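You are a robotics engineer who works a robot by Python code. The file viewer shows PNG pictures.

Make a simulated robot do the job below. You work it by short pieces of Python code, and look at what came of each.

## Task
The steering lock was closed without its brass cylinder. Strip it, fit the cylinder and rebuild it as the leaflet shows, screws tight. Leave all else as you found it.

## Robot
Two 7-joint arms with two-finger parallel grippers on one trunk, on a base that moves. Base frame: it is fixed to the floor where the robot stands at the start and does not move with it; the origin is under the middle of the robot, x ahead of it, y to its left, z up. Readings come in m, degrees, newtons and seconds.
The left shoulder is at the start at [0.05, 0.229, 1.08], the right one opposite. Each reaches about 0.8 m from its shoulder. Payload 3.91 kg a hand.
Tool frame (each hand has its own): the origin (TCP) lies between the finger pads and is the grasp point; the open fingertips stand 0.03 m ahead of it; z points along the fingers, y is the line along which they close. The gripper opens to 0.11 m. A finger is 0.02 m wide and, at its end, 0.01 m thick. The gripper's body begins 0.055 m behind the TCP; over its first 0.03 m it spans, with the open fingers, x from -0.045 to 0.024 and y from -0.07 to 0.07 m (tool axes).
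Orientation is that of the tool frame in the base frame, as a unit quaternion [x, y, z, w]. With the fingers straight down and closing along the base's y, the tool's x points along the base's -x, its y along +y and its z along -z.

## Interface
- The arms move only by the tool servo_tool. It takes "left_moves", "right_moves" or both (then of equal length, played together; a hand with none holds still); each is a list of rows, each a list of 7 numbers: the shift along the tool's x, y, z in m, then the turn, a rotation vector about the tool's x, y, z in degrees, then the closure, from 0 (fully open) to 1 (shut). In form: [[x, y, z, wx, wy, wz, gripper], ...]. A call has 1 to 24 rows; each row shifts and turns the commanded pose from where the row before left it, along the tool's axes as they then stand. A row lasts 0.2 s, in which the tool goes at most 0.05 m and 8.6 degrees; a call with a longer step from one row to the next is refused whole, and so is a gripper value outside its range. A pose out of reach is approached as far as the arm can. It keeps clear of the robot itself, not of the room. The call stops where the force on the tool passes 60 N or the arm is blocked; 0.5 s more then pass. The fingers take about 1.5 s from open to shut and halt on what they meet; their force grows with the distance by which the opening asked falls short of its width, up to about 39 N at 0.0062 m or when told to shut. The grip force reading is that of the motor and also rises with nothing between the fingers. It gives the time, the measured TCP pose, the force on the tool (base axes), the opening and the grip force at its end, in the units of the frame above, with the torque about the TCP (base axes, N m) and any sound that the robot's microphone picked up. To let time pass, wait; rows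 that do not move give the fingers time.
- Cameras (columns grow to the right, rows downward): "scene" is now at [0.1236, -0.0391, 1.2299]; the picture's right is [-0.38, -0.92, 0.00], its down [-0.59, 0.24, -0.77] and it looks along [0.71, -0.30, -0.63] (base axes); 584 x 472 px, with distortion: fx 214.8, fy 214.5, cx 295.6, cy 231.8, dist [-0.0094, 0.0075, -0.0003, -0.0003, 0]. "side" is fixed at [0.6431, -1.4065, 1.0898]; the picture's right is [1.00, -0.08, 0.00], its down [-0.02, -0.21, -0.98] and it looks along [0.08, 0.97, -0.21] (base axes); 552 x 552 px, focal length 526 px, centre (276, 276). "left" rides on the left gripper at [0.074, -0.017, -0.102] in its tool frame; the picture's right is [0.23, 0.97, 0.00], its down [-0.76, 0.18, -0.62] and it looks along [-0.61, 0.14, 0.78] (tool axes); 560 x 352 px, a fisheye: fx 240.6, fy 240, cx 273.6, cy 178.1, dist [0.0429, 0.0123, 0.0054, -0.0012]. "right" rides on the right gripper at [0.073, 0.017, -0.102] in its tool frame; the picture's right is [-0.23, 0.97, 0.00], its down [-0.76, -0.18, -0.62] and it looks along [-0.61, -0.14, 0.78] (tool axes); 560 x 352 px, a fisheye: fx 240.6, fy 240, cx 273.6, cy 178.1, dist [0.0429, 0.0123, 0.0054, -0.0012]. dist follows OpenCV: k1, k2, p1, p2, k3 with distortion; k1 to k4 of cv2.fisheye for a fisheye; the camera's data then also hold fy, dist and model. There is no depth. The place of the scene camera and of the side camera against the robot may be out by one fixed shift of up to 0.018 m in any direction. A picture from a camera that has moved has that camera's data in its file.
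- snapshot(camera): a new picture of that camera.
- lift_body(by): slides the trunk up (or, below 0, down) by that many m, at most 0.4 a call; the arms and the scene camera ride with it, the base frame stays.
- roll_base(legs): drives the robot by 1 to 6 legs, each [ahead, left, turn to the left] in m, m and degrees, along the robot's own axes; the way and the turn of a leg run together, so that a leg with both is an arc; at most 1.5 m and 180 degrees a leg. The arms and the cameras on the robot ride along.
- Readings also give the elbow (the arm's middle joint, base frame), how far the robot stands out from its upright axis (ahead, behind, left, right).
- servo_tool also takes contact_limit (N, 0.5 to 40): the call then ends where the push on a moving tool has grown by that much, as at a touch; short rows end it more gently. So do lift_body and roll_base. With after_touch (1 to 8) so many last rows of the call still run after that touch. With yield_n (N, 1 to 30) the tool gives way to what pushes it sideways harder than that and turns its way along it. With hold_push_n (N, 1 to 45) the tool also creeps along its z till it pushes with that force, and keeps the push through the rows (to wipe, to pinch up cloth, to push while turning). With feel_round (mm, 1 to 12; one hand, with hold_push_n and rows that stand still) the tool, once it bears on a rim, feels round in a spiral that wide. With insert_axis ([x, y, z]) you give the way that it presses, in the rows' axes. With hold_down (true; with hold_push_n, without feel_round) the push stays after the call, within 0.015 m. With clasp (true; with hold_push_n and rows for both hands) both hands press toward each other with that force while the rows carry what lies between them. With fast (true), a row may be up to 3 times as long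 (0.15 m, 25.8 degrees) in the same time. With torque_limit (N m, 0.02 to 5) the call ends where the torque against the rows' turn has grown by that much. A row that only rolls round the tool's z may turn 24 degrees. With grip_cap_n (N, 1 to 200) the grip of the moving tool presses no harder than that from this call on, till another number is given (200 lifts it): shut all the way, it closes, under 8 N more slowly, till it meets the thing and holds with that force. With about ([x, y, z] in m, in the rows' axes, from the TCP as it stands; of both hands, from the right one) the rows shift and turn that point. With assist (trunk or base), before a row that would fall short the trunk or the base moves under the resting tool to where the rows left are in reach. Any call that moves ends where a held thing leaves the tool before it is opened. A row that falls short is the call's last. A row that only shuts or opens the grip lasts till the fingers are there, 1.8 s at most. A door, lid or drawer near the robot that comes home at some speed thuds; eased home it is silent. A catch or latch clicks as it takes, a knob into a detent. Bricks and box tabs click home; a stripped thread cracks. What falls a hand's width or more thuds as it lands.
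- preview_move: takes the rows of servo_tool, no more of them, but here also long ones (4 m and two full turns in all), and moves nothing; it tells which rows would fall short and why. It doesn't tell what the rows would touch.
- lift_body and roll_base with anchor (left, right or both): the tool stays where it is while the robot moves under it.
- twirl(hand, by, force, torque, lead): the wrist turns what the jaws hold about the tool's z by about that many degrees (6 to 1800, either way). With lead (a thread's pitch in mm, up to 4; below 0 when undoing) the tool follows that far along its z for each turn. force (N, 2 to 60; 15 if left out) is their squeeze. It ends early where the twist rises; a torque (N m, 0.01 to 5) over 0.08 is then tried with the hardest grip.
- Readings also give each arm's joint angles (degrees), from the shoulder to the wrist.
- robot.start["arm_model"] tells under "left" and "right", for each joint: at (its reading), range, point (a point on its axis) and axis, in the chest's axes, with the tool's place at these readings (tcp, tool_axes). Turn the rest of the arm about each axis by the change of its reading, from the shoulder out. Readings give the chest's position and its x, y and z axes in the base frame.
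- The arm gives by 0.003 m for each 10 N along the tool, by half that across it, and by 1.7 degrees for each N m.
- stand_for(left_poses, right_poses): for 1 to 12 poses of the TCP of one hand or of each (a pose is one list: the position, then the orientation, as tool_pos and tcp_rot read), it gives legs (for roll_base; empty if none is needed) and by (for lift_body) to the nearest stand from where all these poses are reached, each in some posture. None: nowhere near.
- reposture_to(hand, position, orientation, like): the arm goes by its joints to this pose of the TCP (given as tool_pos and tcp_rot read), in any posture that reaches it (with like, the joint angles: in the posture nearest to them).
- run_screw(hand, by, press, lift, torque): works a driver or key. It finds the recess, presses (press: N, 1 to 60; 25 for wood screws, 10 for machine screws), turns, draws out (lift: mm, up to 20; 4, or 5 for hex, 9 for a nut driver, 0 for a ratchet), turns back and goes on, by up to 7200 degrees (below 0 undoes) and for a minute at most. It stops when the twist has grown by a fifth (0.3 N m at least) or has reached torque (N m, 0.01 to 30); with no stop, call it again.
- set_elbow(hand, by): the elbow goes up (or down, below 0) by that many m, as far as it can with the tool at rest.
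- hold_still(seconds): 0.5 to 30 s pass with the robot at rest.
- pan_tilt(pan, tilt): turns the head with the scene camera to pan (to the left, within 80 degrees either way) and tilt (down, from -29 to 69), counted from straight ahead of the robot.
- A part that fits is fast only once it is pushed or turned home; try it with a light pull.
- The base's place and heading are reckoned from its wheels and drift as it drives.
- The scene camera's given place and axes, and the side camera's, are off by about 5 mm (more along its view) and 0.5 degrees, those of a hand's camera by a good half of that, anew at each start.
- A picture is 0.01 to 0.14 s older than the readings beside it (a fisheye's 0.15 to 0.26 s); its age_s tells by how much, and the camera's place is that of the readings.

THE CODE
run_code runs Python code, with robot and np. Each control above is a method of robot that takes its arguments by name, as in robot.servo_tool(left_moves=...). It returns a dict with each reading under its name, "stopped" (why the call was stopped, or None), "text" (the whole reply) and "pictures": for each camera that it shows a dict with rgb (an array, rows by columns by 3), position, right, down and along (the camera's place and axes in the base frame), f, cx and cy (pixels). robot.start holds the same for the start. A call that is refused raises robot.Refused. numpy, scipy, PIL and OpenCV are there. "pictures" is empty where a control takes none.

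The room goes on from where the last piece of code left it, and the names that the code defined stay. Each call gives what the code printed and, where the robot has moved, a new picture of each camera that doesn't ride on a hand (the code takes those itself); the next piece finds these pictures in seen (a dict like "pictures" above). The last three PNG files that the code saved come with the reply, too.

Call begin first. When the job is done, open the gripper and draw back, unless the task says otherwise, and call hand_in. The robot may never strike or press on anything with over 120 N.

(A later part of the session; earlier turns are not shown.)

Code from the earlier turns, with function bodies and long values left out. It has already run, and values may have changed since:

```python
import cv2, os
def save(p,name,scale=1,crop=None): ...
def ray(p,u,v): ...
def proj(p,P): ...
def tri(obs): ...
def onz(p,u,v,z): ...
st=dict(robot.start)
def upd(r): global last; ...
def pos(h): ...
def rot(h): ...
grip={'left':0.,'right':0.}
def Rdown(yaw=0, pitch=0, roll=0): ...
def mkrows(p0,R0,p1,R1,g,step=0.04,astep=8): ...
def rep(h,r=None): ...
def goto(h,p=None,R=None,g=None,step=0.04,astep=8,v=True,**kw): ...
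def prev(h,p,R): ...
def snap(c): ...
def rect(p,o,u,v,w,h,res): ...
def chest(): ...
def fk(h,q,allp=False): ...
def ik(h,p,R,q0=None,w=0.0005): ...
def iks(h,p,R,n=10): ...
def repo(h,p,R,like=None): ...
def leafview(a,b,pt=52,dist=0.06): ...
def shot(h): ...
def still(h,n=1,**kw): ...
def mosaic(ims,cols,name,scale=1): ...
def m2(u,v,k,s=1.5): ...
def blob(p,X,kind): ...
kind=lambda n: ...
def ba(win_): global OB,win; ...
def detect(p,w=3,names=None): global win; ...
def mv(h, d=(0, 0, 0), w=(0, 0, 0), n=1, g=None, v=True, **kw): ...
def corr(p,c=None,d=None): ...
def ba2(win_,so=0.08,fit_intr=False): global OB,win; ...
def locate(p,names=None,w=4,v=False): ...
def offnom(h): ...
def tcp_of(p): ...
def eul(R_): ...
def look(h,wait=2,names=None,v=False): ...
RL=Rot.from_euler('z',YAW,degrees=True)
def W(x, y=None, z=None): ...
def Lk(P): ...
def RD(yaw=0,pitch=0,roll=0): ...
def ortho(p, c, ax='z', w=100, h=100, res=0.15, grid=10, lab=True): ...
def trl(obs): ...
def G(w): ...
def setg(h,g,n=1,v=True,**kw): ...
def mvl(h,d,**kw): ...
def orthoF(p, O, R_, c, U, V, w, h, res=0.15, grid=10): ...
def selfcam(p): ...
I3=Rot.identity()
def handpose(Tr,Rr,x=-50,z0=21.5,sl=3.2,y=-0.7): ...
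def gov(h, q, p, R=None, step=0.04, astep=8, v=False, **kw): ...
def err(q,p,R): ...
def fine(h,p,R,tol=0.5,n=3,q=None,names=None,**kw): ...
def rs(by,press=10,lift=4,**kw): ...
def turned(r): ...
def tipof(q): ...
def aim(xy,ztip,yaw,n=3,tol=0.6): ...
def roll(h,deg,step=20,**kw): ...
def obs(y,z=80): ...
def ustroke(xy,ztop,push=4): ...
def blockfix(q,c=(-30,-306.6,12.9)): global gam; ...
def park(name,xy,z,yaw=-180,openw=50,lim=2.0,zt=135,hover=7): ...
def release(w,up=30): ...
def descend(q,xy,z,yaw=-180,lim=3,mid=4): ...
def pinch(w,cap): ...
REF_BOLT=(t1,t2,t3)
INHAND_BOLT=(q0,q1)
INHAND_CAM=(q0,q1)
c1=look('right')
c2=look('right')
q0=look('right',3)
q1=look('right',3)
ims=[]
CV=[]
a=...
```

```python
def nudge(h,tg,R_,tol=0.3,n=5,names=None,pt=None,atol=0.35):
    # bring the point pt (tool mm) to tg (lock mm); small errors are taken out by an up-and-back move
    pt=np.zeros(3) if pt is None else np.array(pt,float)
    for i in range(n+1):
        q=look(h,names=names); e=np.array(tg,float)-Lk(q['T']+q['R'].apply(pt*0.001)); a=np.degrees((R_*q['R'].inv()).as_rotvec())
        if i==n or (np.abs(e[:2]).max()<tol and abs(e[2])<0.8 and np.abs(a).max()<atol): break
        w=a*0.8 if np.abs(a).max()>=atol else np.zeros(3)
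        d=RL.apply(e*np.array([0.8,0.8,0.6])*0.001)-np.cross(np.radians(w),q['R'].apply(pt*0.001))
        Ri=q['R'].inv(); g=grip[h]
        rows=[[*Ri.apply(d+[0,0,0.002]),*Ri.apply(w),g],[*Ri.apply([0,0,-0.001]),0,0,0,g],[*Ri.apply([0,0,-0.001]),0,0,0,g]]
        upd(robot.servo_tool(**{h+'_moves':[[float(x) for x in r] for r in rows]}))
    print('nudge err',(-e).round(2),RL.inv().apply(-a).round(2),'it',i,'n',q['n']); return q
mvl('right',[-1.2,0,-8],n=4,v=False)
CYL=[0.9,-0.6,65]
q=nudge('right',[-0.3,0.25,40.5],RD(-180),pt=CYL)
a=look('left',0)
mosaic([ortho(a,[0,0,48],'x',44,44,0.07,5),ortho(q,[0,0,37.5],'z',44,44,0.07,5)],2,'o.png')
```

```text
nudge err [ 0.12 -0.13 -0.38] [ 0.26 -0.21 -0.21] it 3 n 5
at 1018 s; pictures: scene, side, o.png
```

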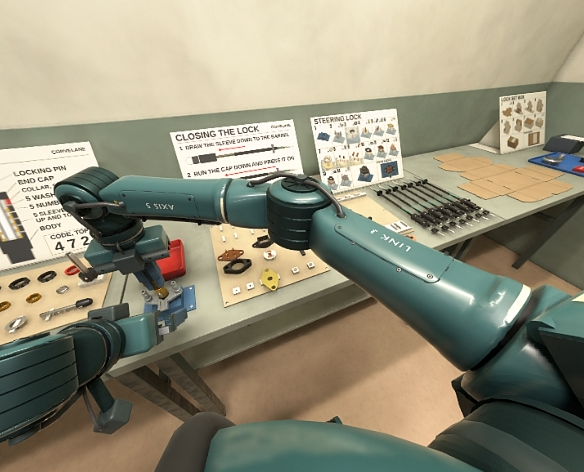

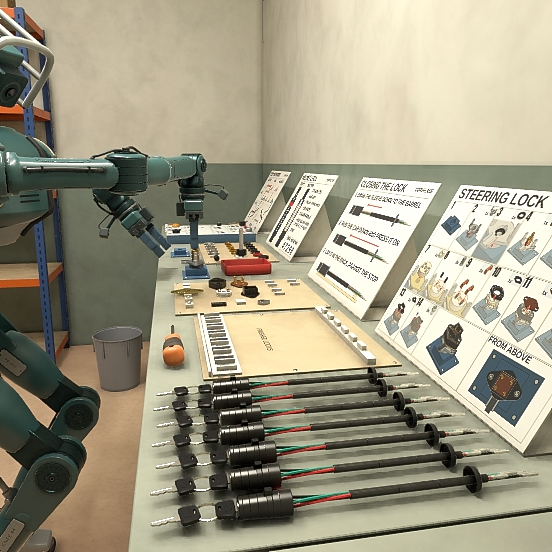

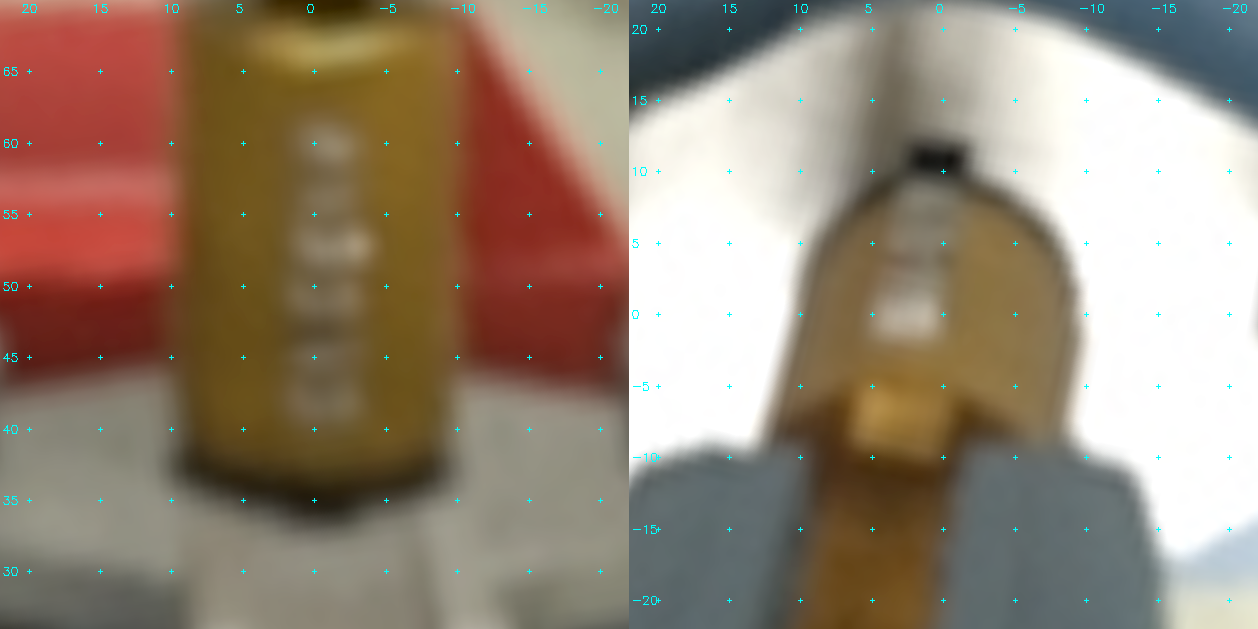

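```python
def ins(dz,lim=4,step=1.0,dxy=(0,0)):
    n=min(24,max(2,int(np.ceil(abs(dz)/step))))
    r=mvl('right',[dxy[0],dxy[1],dz],n=n,contact_limit=lim,v=False); q=look('right',3)
    print('ins',Lk(q['T']).round(2),RL.inv().apply(eul(q['R'])*[1,1,0]).round(2)[:2],eul(q['R'])[2].round(2),'F',RL.inv().apply(st['right_mean force']).round(1),'STOP' if r['stopped'] else '',r.get('sound',''),[l for l in r['text'].split('\n') if 'ound' in l or 'lick' in l])
    return r,q
r,q=ins(-10,dxy=(0,0.3))
if not r['stopped']: r,q=ins(-24)
a=look('left',0)
mosaic([ortho(a,[0,0,48],'x',44,44,0.07,5),ortho(q,[0,0,37.5],'z',44,44,0.07,5)],2,'o.png')
```

```text
ins [-1.24 -0.56 95.58] [-0.21  0.19] -174.14 F [ 0.   0.2 -0.8]   []
ins [-0.84 -0.44 73.05] [-0.22  0.18] -174.16 F [ 0.4 -0.1  2.4]   []
at 1026 s; pictures: scene, side, o.png
```

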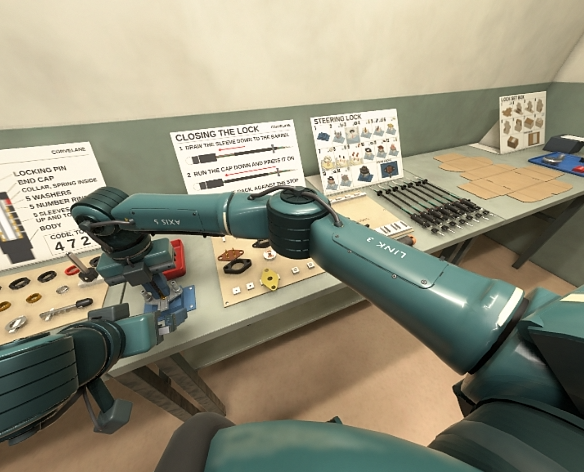

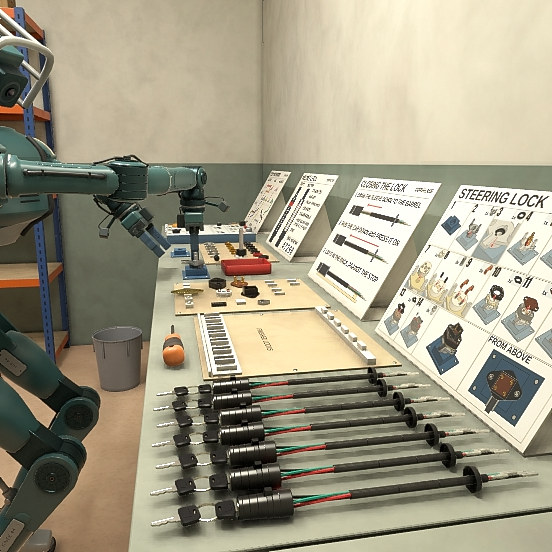

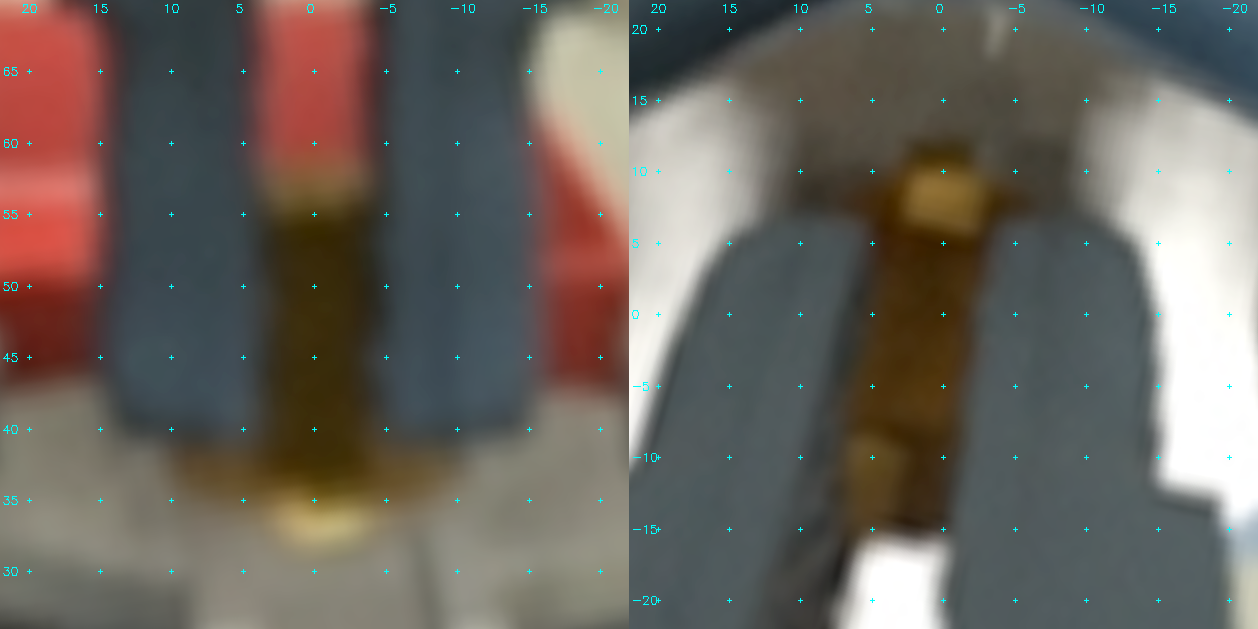

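```python
r,q=ins(-3,lim=8,step=0.4); print(r['text'][-300:])
mvl('right',[0,0,1],v=False); 
setg('right',G(14),2)
mvl('right',[0,0,30],n=5,v=False); t2=look('right'); a=look('left',0)
goto('right',W(-25,12,120),RD(-180,-24),g=G(60),v=False); t1=look('right')
gam=0.9
mosaic([ortho(a,[0,0,48],'x',44,44,0.07,5),ortho(t1,[0,0,37.3],'z',44,44,0.07,5),ortho(t1,[0,0,57.3],'z',44,44,0.07,5)],3,'o.png')
```

```text
ins [-0.9  -0.37 73.01] [-0.2   0.24] -174.14 F [ 0.2 -0.5 10.2]   []
-230.0]
trunk travel left (down, up): [-0.301, 0.202]
robot x, y, heading: [0.0713, -0.1632, 5.3]
stands out: [0.59, 0.295, 0.521, 0.295]
chest position: [0.0684, -0.1632, 1.0814]
chest axes: [[0.9956, 0.0932, 0.0008], [-0.0932, 0.9956, 0.0003], [-0.0008, -0.0003, 1.0]]
head pan, tilt: [-22.5, 39.4]
right p [0.5431 0.0154 0.8741] e [  -0.1    0.1 -174.3] F [-0.2, 0.3, 0.3] M [-0.01, -0.04, -0.03] op 0.0141 gf 0.1 stop None
at 1034 s; pictures: scene, side, o.png
```

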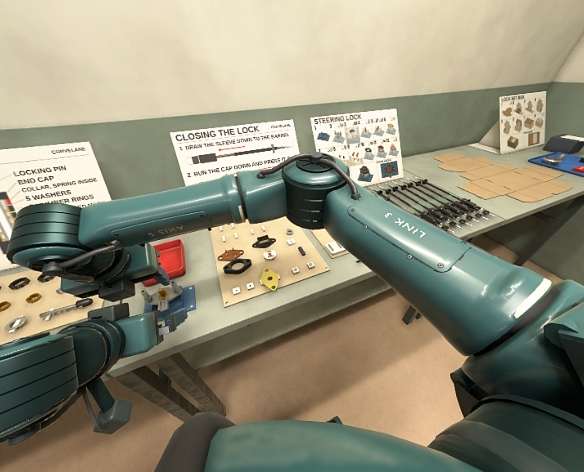

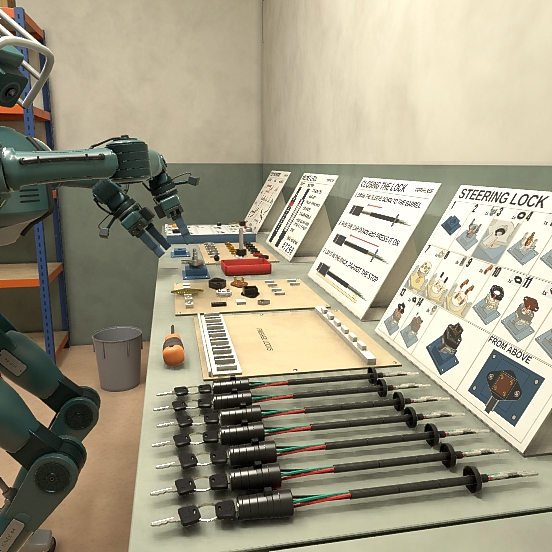

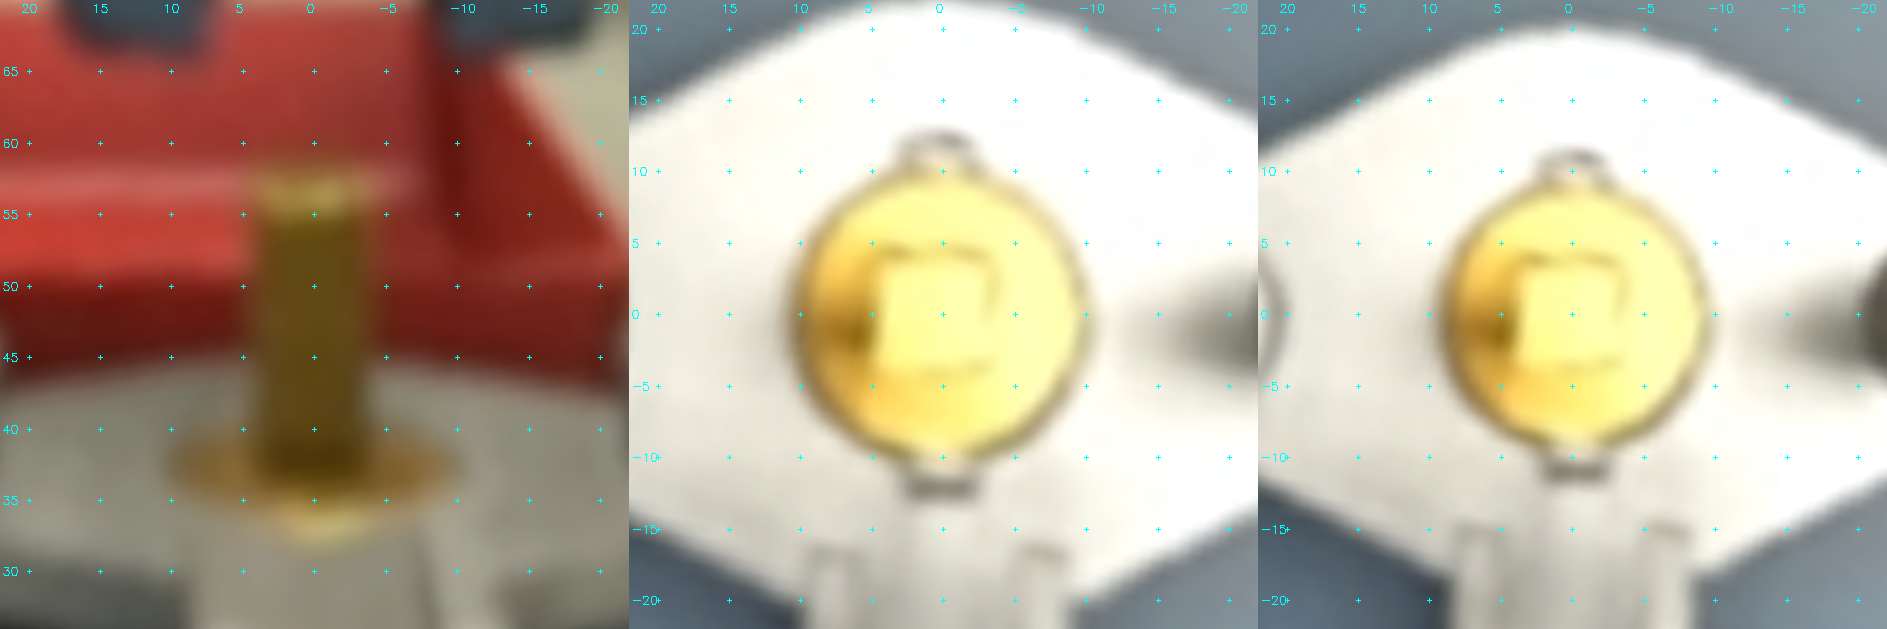

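```python
def blobc(im,res,dark=True,ch=None,frac=0.5):
    g=im.astype(float).mean(2) if ch is None else ch(im.astype(float))
    if not dark: g=-g
    H,Wd=g.shape; lo_=np.percentile(g,4); ring=np.r_[g[:3].ravel(),g[-3:].ravel(),g[:,:3].ravel(),g[:,-3:].ravel()]; hi=np.median(ring)
    m=(g<lo_+frac*(hi-lo_)).astype(np.uint8); n,lab,stt,cen=cv2.connectedComponentsWithStats(m)
    k=1+np.argmax(stt[1:,4]/(1+np.linalg.norm(cen[1:]-[Wd/2,H/2],axis=1)*res/3))
    pts=np.argwhere(lab==k)[:,::-1].astype(np.float32); (cx,cy),(w,h),ang=cv2.minAreaRect(pts)
    return (np.array([cx,cy])-[Wd/2,H/2])*res,np.array([w,h])*res,((ang+45)%90)-45
def findL(q,c,size=16,**kw):
    # blob centre in lock mm on the level plane through c; angle = yaw (deg, anticlockwise from above)
    global gam; g0=gam; gam=1; c=np.array(c,float)
    for i in range(2):
        d,wh,ang=blobc(ortho(q,c,'z',size,size,0.08,0),0.08,**kw); c=c+[-d[1],-d[0],0]
    gam=g0; return c,wh.round(1),round(-ang,1)
def totool(q,P): return q['R'].inv().apply(W(P)-q['T'])*1000
goto('right',W(0,0,140),RD(-150),v=False)
goto('right',W(60,-200,140),RD(-90),g=G(38),v=False)
goto('right',W(127,-351,110),RD(-90),v=False)
goto('right',W(127,-351,58),RD(-90),step=0.02,v=False); q=look('right')
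c,wh,ang=findL(q,[124,-352,10.7]); print(c,wh,ang,Lk(q['T']),eul(q['R']))
save(ortho(q,[126,-352,10.7],'z',50,50,0.1,5),'o.png')
```

```text
[ 125.3359 -352.1258   10.7   ] [8.9 8.6] -0.0 [ 126.8829 -352.2288   58.8951] [ -0.209   -0.0248 -83.9149]
at 1040 s; pictures: scene, side, o.png
```

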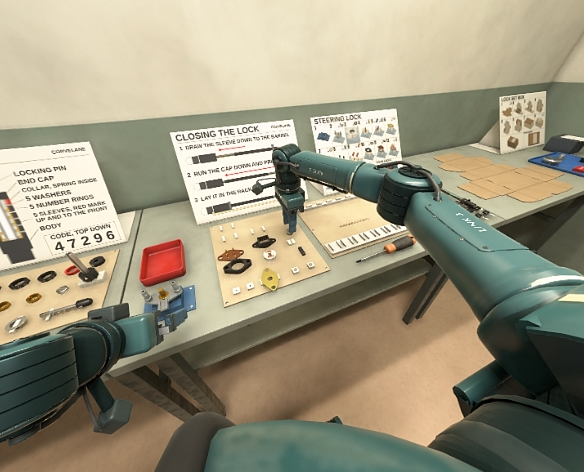

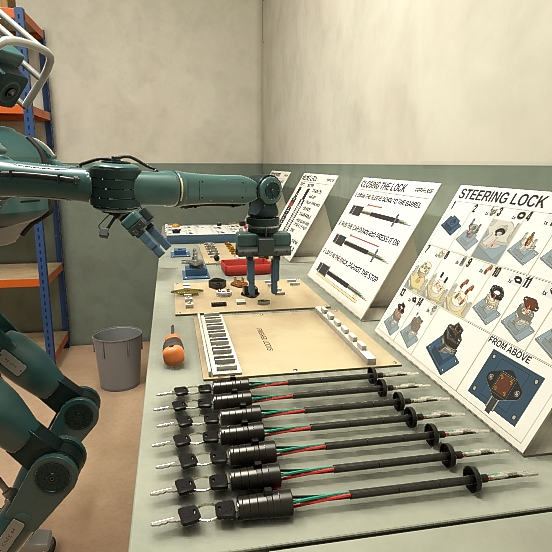

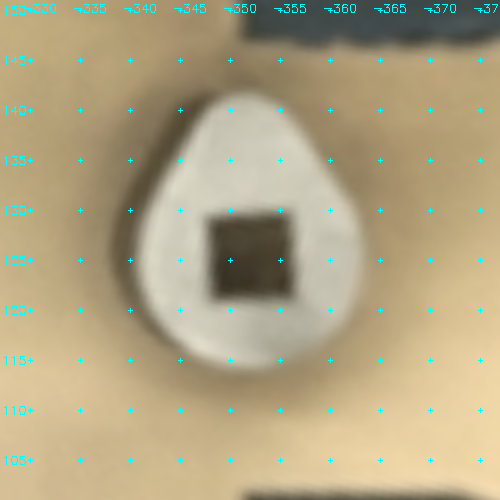

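```python
e=np.array([c[0]+3.0,c[1],38.3])-Lk(q['T'])
mv('right',RL.apply(e*0.001),[0,0,1.0],n=10,contact_limit=3)
q=look('right'); c,wh,ang=findL(q,c); print(c,Lk(q['T']),Lk(pos('right')))
q0=pinch(27,16)
mvl('right',[0,0,20],n=5,v=False); q1=look('right')
def findT(q,c,size=16,**kw):
    global gam; g0=gam; gam=1; c=np.array(c,float); s=selfcam(q)
    for i in range(2):
        d,wh,ang=blobc(orthoF(s,np.zeros(3),I3,c,[0,1,0],[-1,0,0],size,size,0.08,0),0.08,**kw); c=c+[-d[1],d[0],0]
    gam=g0; return c.round(2),wh.round(1),round(-ang,1)
print(findT(q0,[0,-3,27.4]),findT(q1,[0,-3,27.4]),findT(INHAND_CAM[1],[0,-3,27]))
mosaic([orthoF(selfcam(x),np.zeros(3),I3,[0,0,27.4],[0,1,0],[-1,0,0],40,40,0.08,5) for x in(q0,q1)],2,'o.png')
```

```text
right p [ 0.7088 -0.3216  0.8374] e [  0.2  -0.1 -83. ] F [-0.5, -0.8, -0.2] M [0.0, 0.03, -0.01] op 0.0378 gf 0.0 stop None 
[ 124.7725 -350.7977   10.7   ] [ 128.2502 -352.2569   36.2318] [ 127.9552 -352.5496   37.4   ]
pinch [ 128.21 -352.36   36.14] [  0.12   0.02 -83.03] 0.0259 13.8 [-0.02, 0.12, 0.0]
(array([ 0.33, -3.43, 27.4 ]), array([8.5, 8.8]), 1.1) (array([ 2.12, -5.88, 27.4 ]), array([12.6, 14.1]), -0.0) (array([-0.52, -3.19, 27.  ]), array([8.6, 8.5]), 2.4)
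at 1047 s; pictures: scene, side, o.png
```

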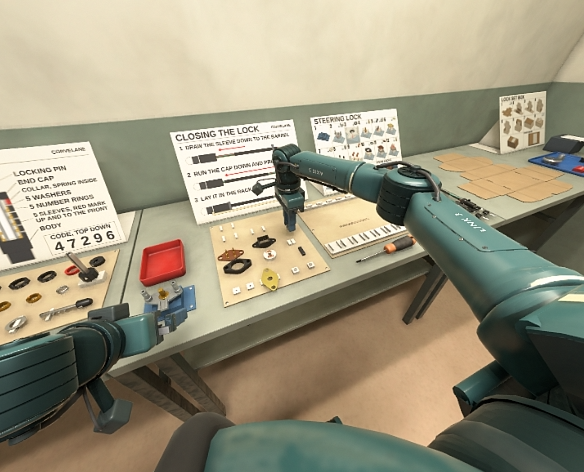

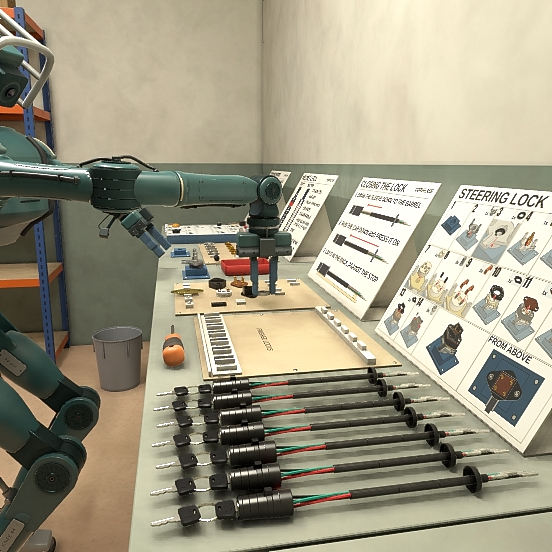

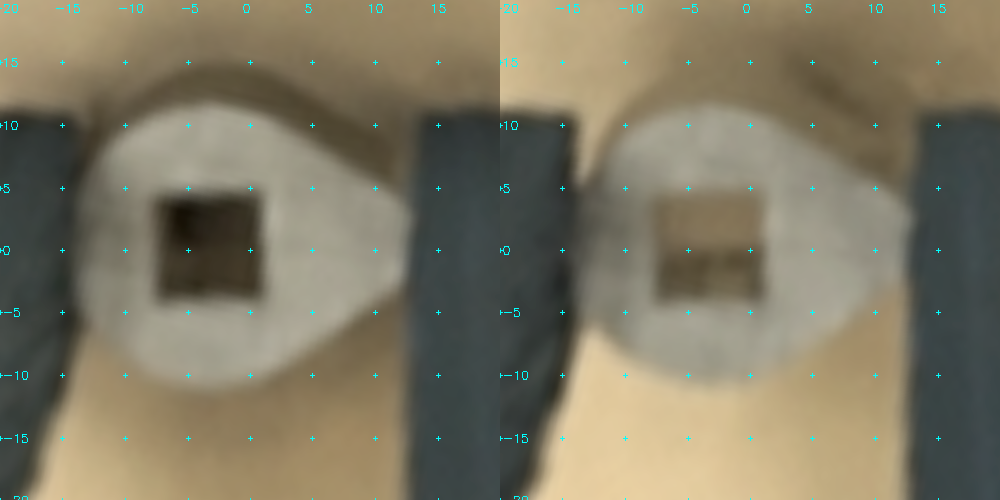

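```python
mvl('right',[0,0,80],n=4,v=False)
goto('right',W(3,0,138),RD(-91),step=0.025,v=False)
goto('right',W(3,0,100),RD(-91),step=0.02,v=False)
CAM=[0.9,-3.3,33.8]
q=nudge('right',[0.0,0.25,61],RD(-91),pt=CAM)
a=look('left',0); print(Lk(q['T']))
gam=0.7
mosaic([ortho(a,[0,0,58],'x',44,44,0.07,5),ortho(q,[0,0,57.3],'z',44,44,0.07,5)],2,'o.png')
```

```text
nudge err [ 0.01 -0.36 -0.28] [0.18 0.13 0.1 ] it 5 n 2
[ 3.37   -1.1671 94.5113]
at 1060 s; pictures: scene, side, o.png
```

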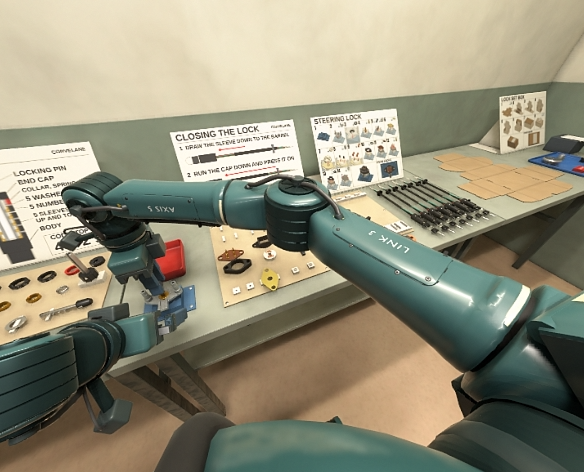

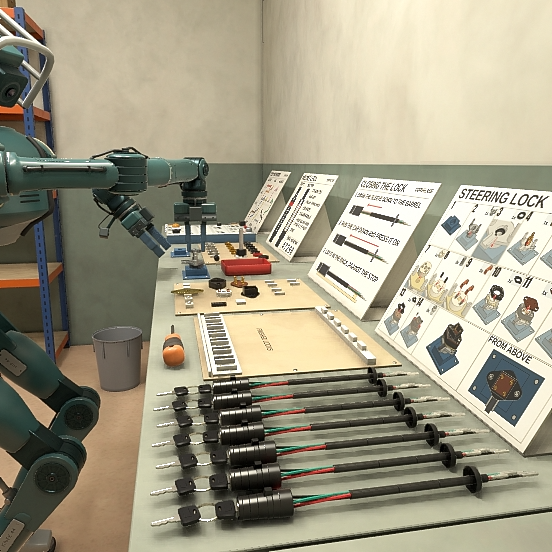

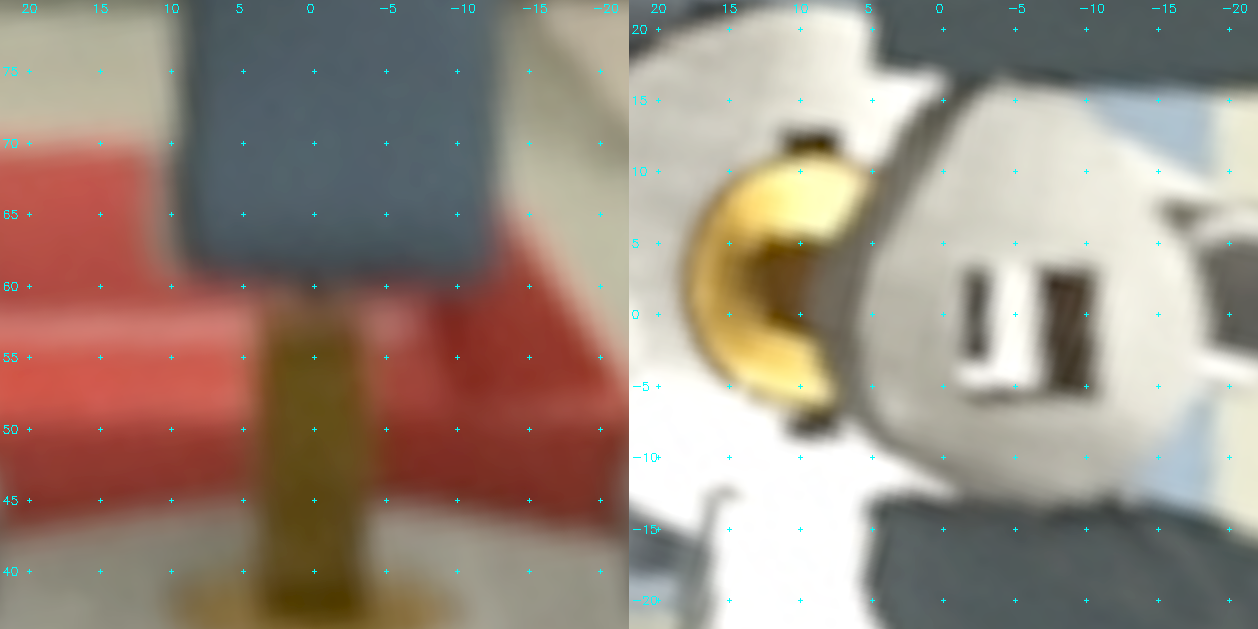

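```python
r,q=ins(-8,lim=3,step=0.7,dxy=(0,0.2))
if not r['stopped']: r,q=ins(-17,lim=3)
a=look('left',0)
mosaic([ortho(a,[0,0,50],'x',44,44,0.07,5),ortho(q,[0,0,45],'z',44,44,0.07,5)],2,'o.png')
```

```text
ins [ 3.42 -1.27 87.05] [-0.08  0.22] -84.88 F [ 0.1  0.2 -0.1]   []
ins [ 3.17 -0.91 71.2 ] [-0.22  0.17] -84.97 F [0.3 0.2 0.4] STOP  []
at 1069 s; pictures: scene, side, o.png
```

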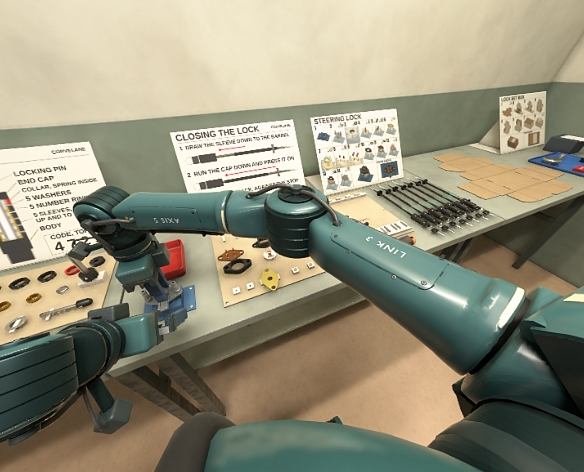

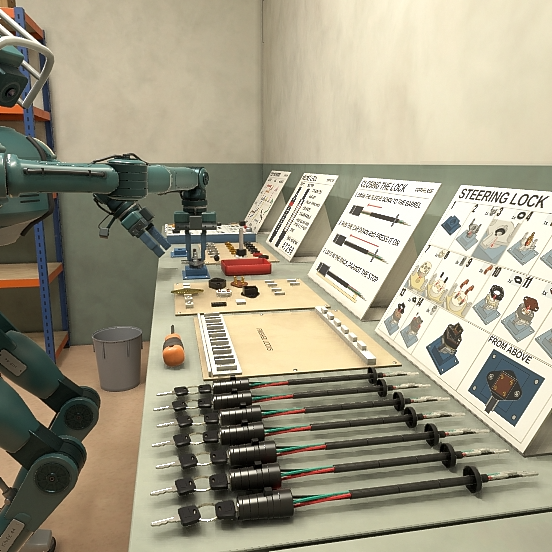

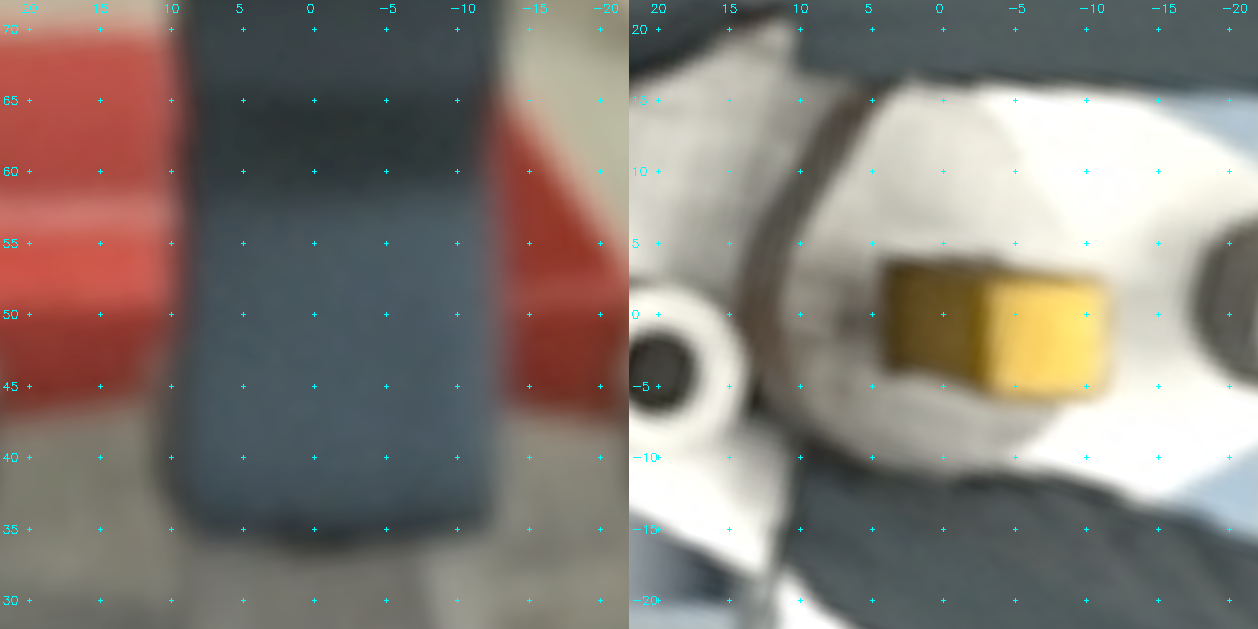

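```python
mvl('right',[0,0,0.7],v=False)
q=release(36,45); a=look('left',0)
i1=ortho(a,[0,0,48],'x',44,44,0.08,5); i2=ortho(q,[0,0,45],'z',44,44,0.08,5)
mvl('right',[0,0,20],v=False)
goto('right',W(20,-200,140),RD(-150),g=G(22),v=False)
goto('right',W(32.5,-352,110),RD(-180),v=False)
goto('right',W(32.5,-352,62),RD(-180),step=0.02,v=False); q=look('right'); print(Lk(q['T']),Lk(pos('right')),q['n'])
mosaic([i1,i2,ortho(q,[32,-352,10.7],'z',44,44,0.08,5)],3,'o.png')
```

```text
[  32.4078 -353.5203   62.8817] [  31.0501 -350.3238   64.7   ] 2
at 1078 s; pictures: scene, side, o.png
```

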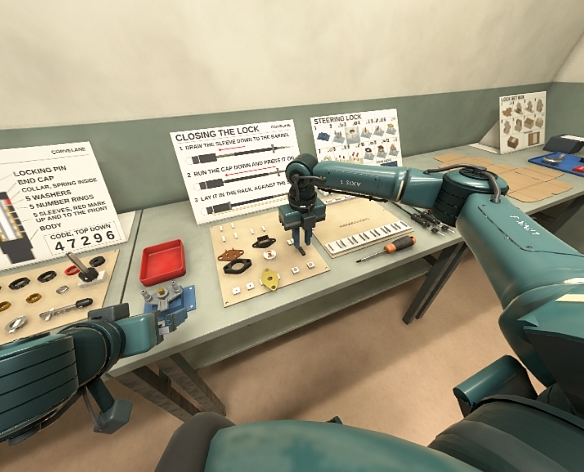

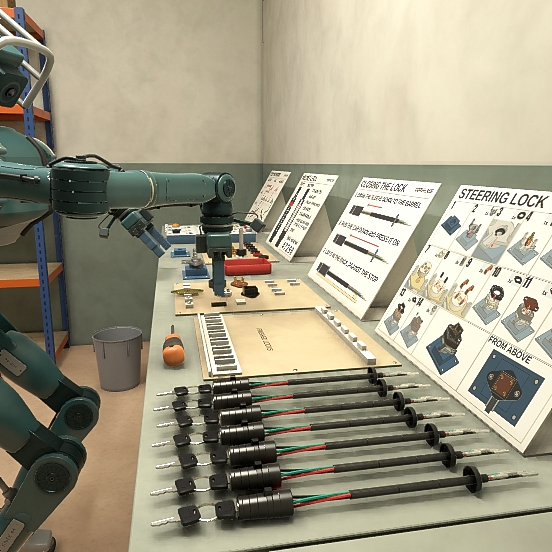

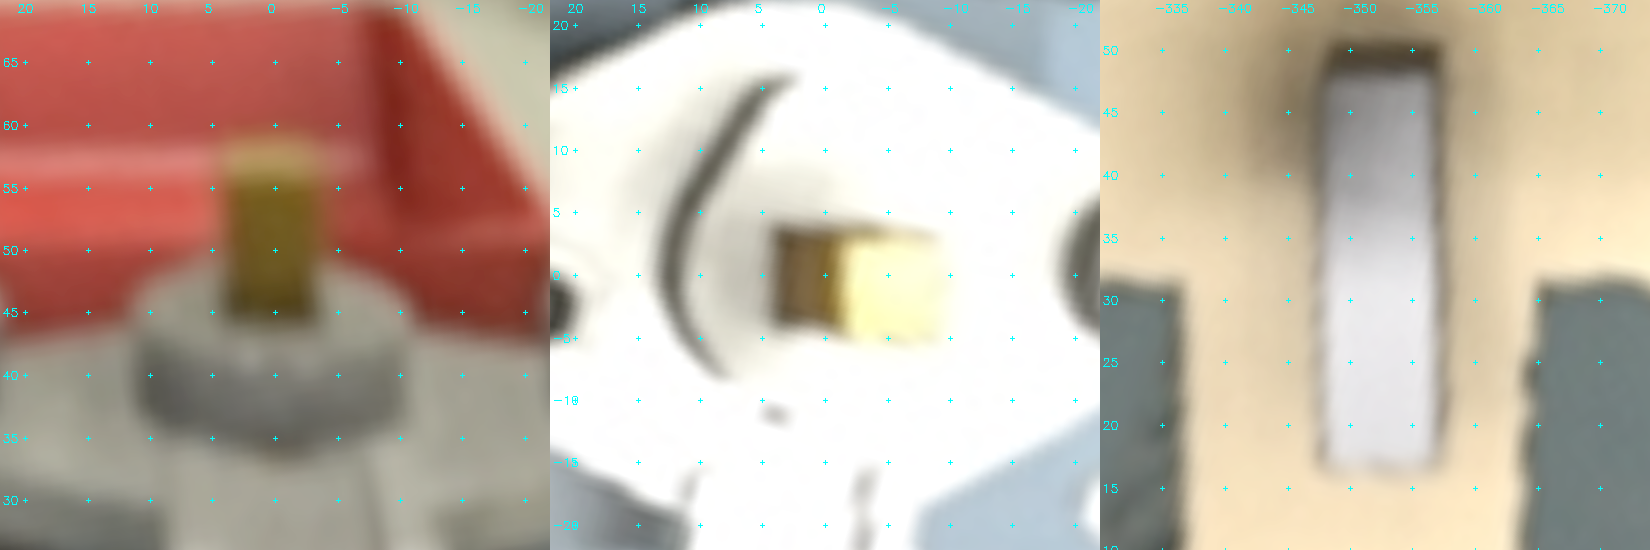

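```python
e=np.array([32.5,-352.6,40])-Lk(q['T'])
mvl('right',e,n=8,contact_limit=3,v=False)
r,q=ins(-8,lim=1.8,step=0.5); print(Lk(pos('right')))
mvl('right',[0,0,3.5],n=2,v=False)
q0=pinch(9.5,15)
mvl('right',[0,0,20],n=5,v=False); q1=look('right')
gam=0.8
mosaic([orthoF(selfcam(x),np.zeros(3),I3,[0,0,27],[0,1,0],[-1,0,0],30,50,0.08,5) for x in(q0,q1,INHAND_BOLT[1])],3,'o.png')
```

```text
ins [  31.73 -352.04   34.7 ] [ 0.1  -0.06] -173.88 F [ 0.3 -0.3  0.2] STOP  []
[  32.4212 -350.6702   35.9   ]
pinch [  31.25 -351.39   37.68] [   0.06   -0.13 -173.98] 0.0089 18.5 [-0.08, -0.09, 0.02]
at 1088 s; pictures: scene, side, o.png
```

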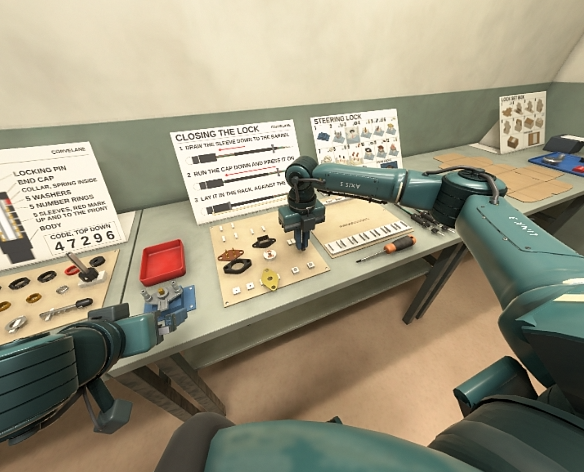

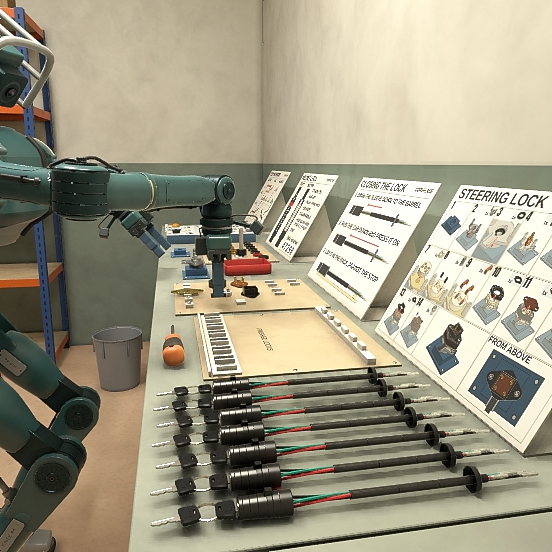

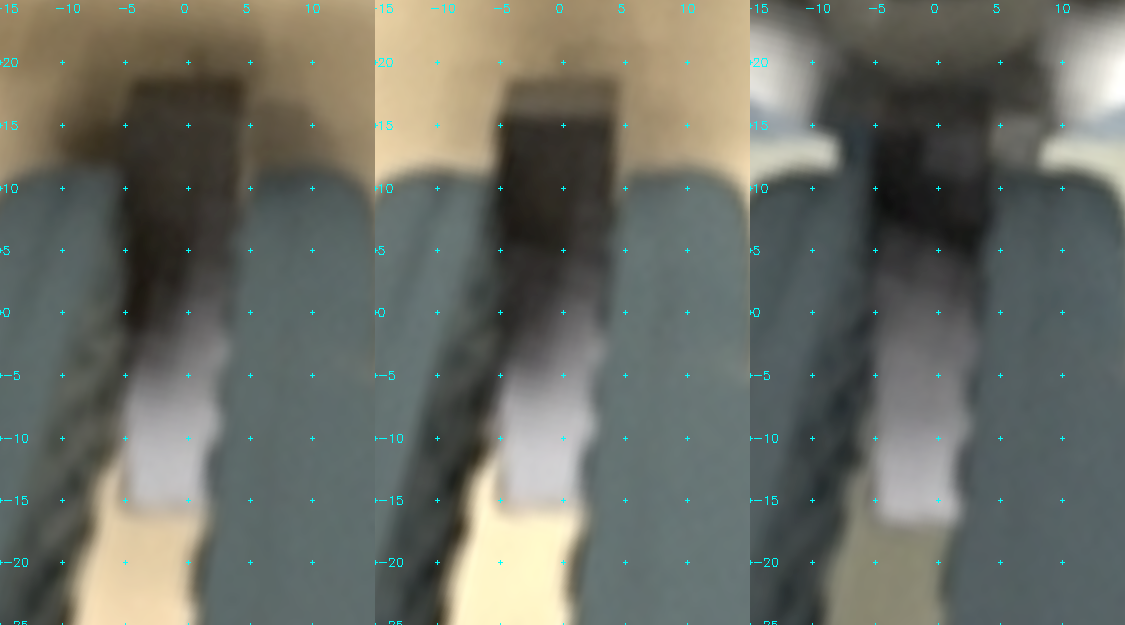

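```python
mvl('right',[0,0,80],n=4,v=False)
goto('right',W(-10,-100,138),RD(-180),step=0.025,v=False)
goto('right',W(-27,0,125),RD(-180),step=0.025,v=False)
goto('right',W(-29,0,86),RD(-180),step=0.015,v=False)
q=nudge('right',[-29.0,0.25,43.5],RD(-180),pt=[0,-0.45,34.5])
a=look('left',0); i1=ortho(a,[-40,0,43],'x',44,36,0.07,5)
r,q=ins(-8,lim=2.5,step=0.6)
a=look('left',0); i2=ortho(a,[-40,0,43],'x',44,36,0.07,5)
mosaic([i1,i2,ortho(q,[-20,0,45],'z',44,60,0.1,5)],3,'o.png')
```

```text
nudge err [ 0.22 -0.29  0.03] [-0.1  -0.25 -0.28] it 4 n 5
ins [-28.94  -0.26  75.69] [-0.01  0.18] -174.16 F [-0.2 -0.5  0.2] STOP  []
at 1103 s; pictures: scene, side, o.png
```

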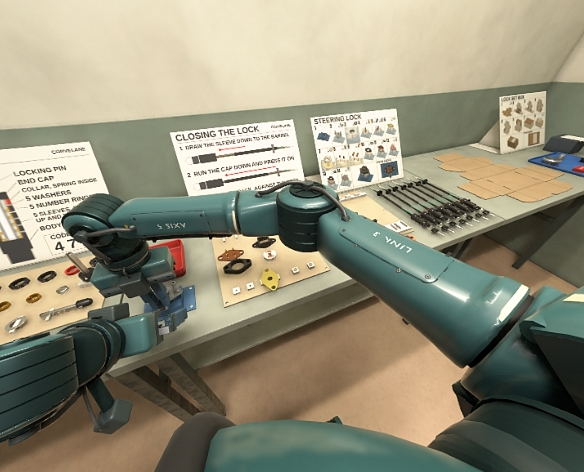

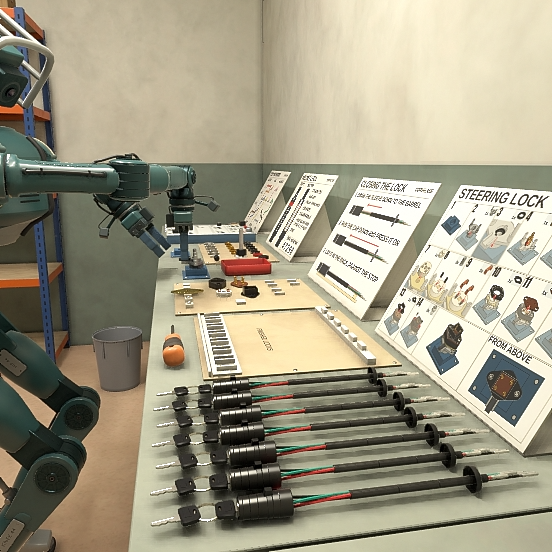

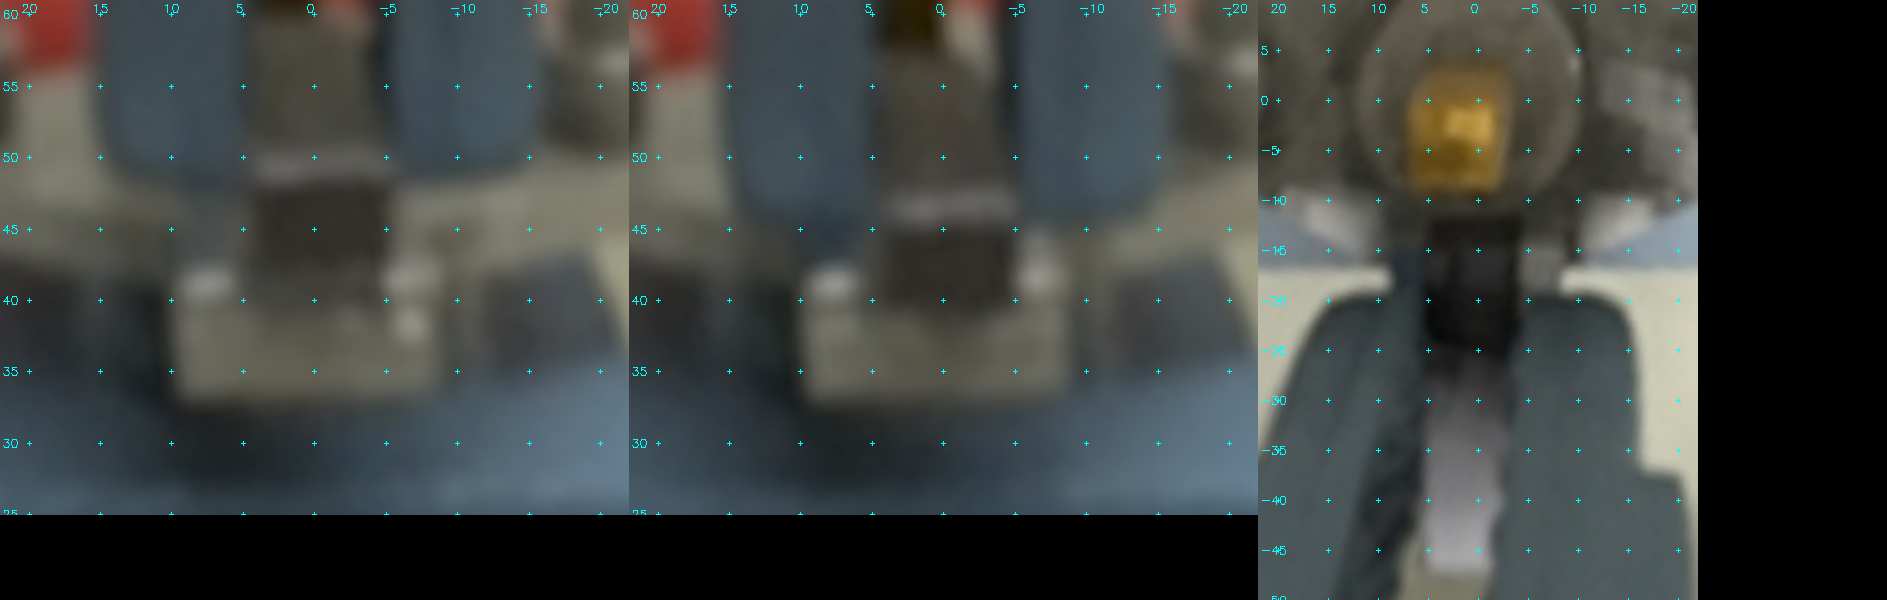

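```python
mvl('right',[0,0,1.5],v=False)
q=nudge('right',[-29.0,0.8,43],RD(-180),pt=[0,-0.45,34.5],tol=0.25)
r,q=ins(-7,lim=2.5,step=0.6)
a=look('left',0); i2=ortho(a,[-40,0,43],'x',44,36,0.07,5)
mosaic([i2,ortho(q,[-20,0,45],'z',44,60,0.1,5)],2,'o.png')
```

```text
nudge err [-0.16 -0.24 -0.55] [-0.02 -0.22 -0.32] it 2 n 5
ins [-29.35  -0.02  72.35] [-0.02  0.2 ] -174.18 F [ 0.1 -0.4  0.6] STOP  []
at 1111 s; pictures: scene, side, o.png
```

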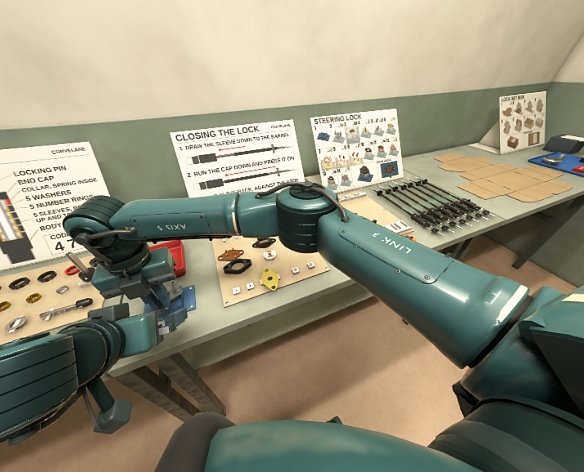

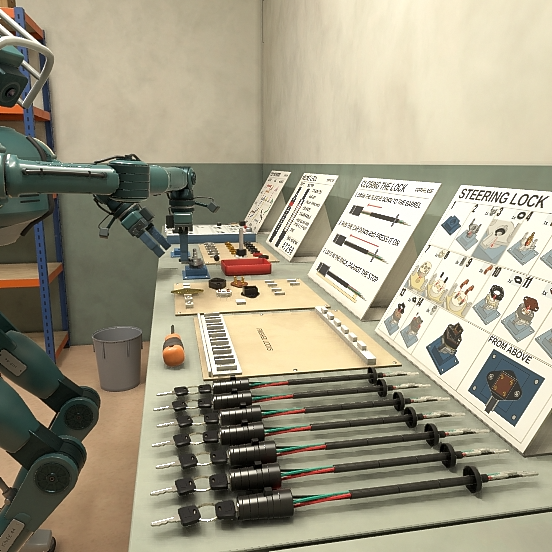

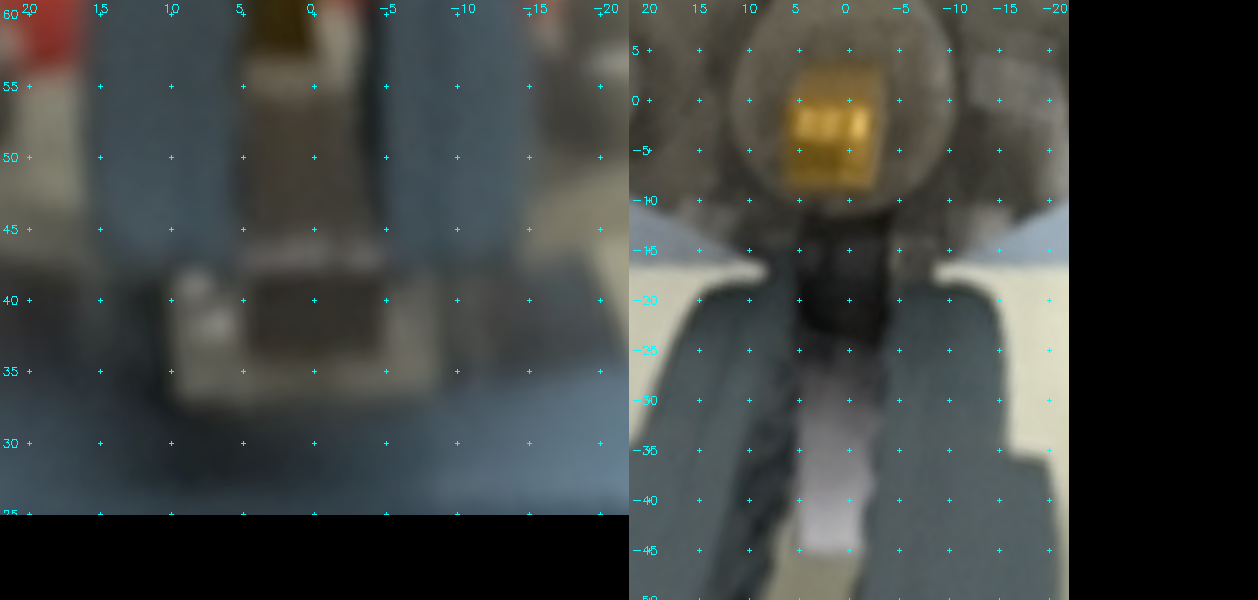

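```python
r=mvl('right',[1.8,0,0.5],n=3,contact_limit=2.5); q=look('right',3); print(Lk(q['T']),st['right_mean force'])
q=release(22,23)
a=look('left',0)
q=fine('right',W(-27,0.2,95),RD(-180),tol=1,n=1)
mosaic([ortho(q,[-20,0,45],'z',44,60,0.1,5),ortho(REF_BOLT[1],[-20,0,45],'z',44,60,0.1,5),ortho(a,[-40,0,43],'x',44,50,0.1,5)],3,'o.png')
```

```text
right p [0.5175 0.0122 0.8733] e [   0.     0.2 -174.2] F [0.1, -0.3, 1.0] M [0.01, 0.03, -0.05] op 0.0089 gf 18.9 stop None 
[-28.2109  -0.1058  72.3715] [-0.15, -0.07, -0.25]
right fine err [ 0.32 -0.43 -0.16] [ 0.33  0.18 -0.28] n 5 it 1
at 1117 s; pictures: scene, side, o.png
```

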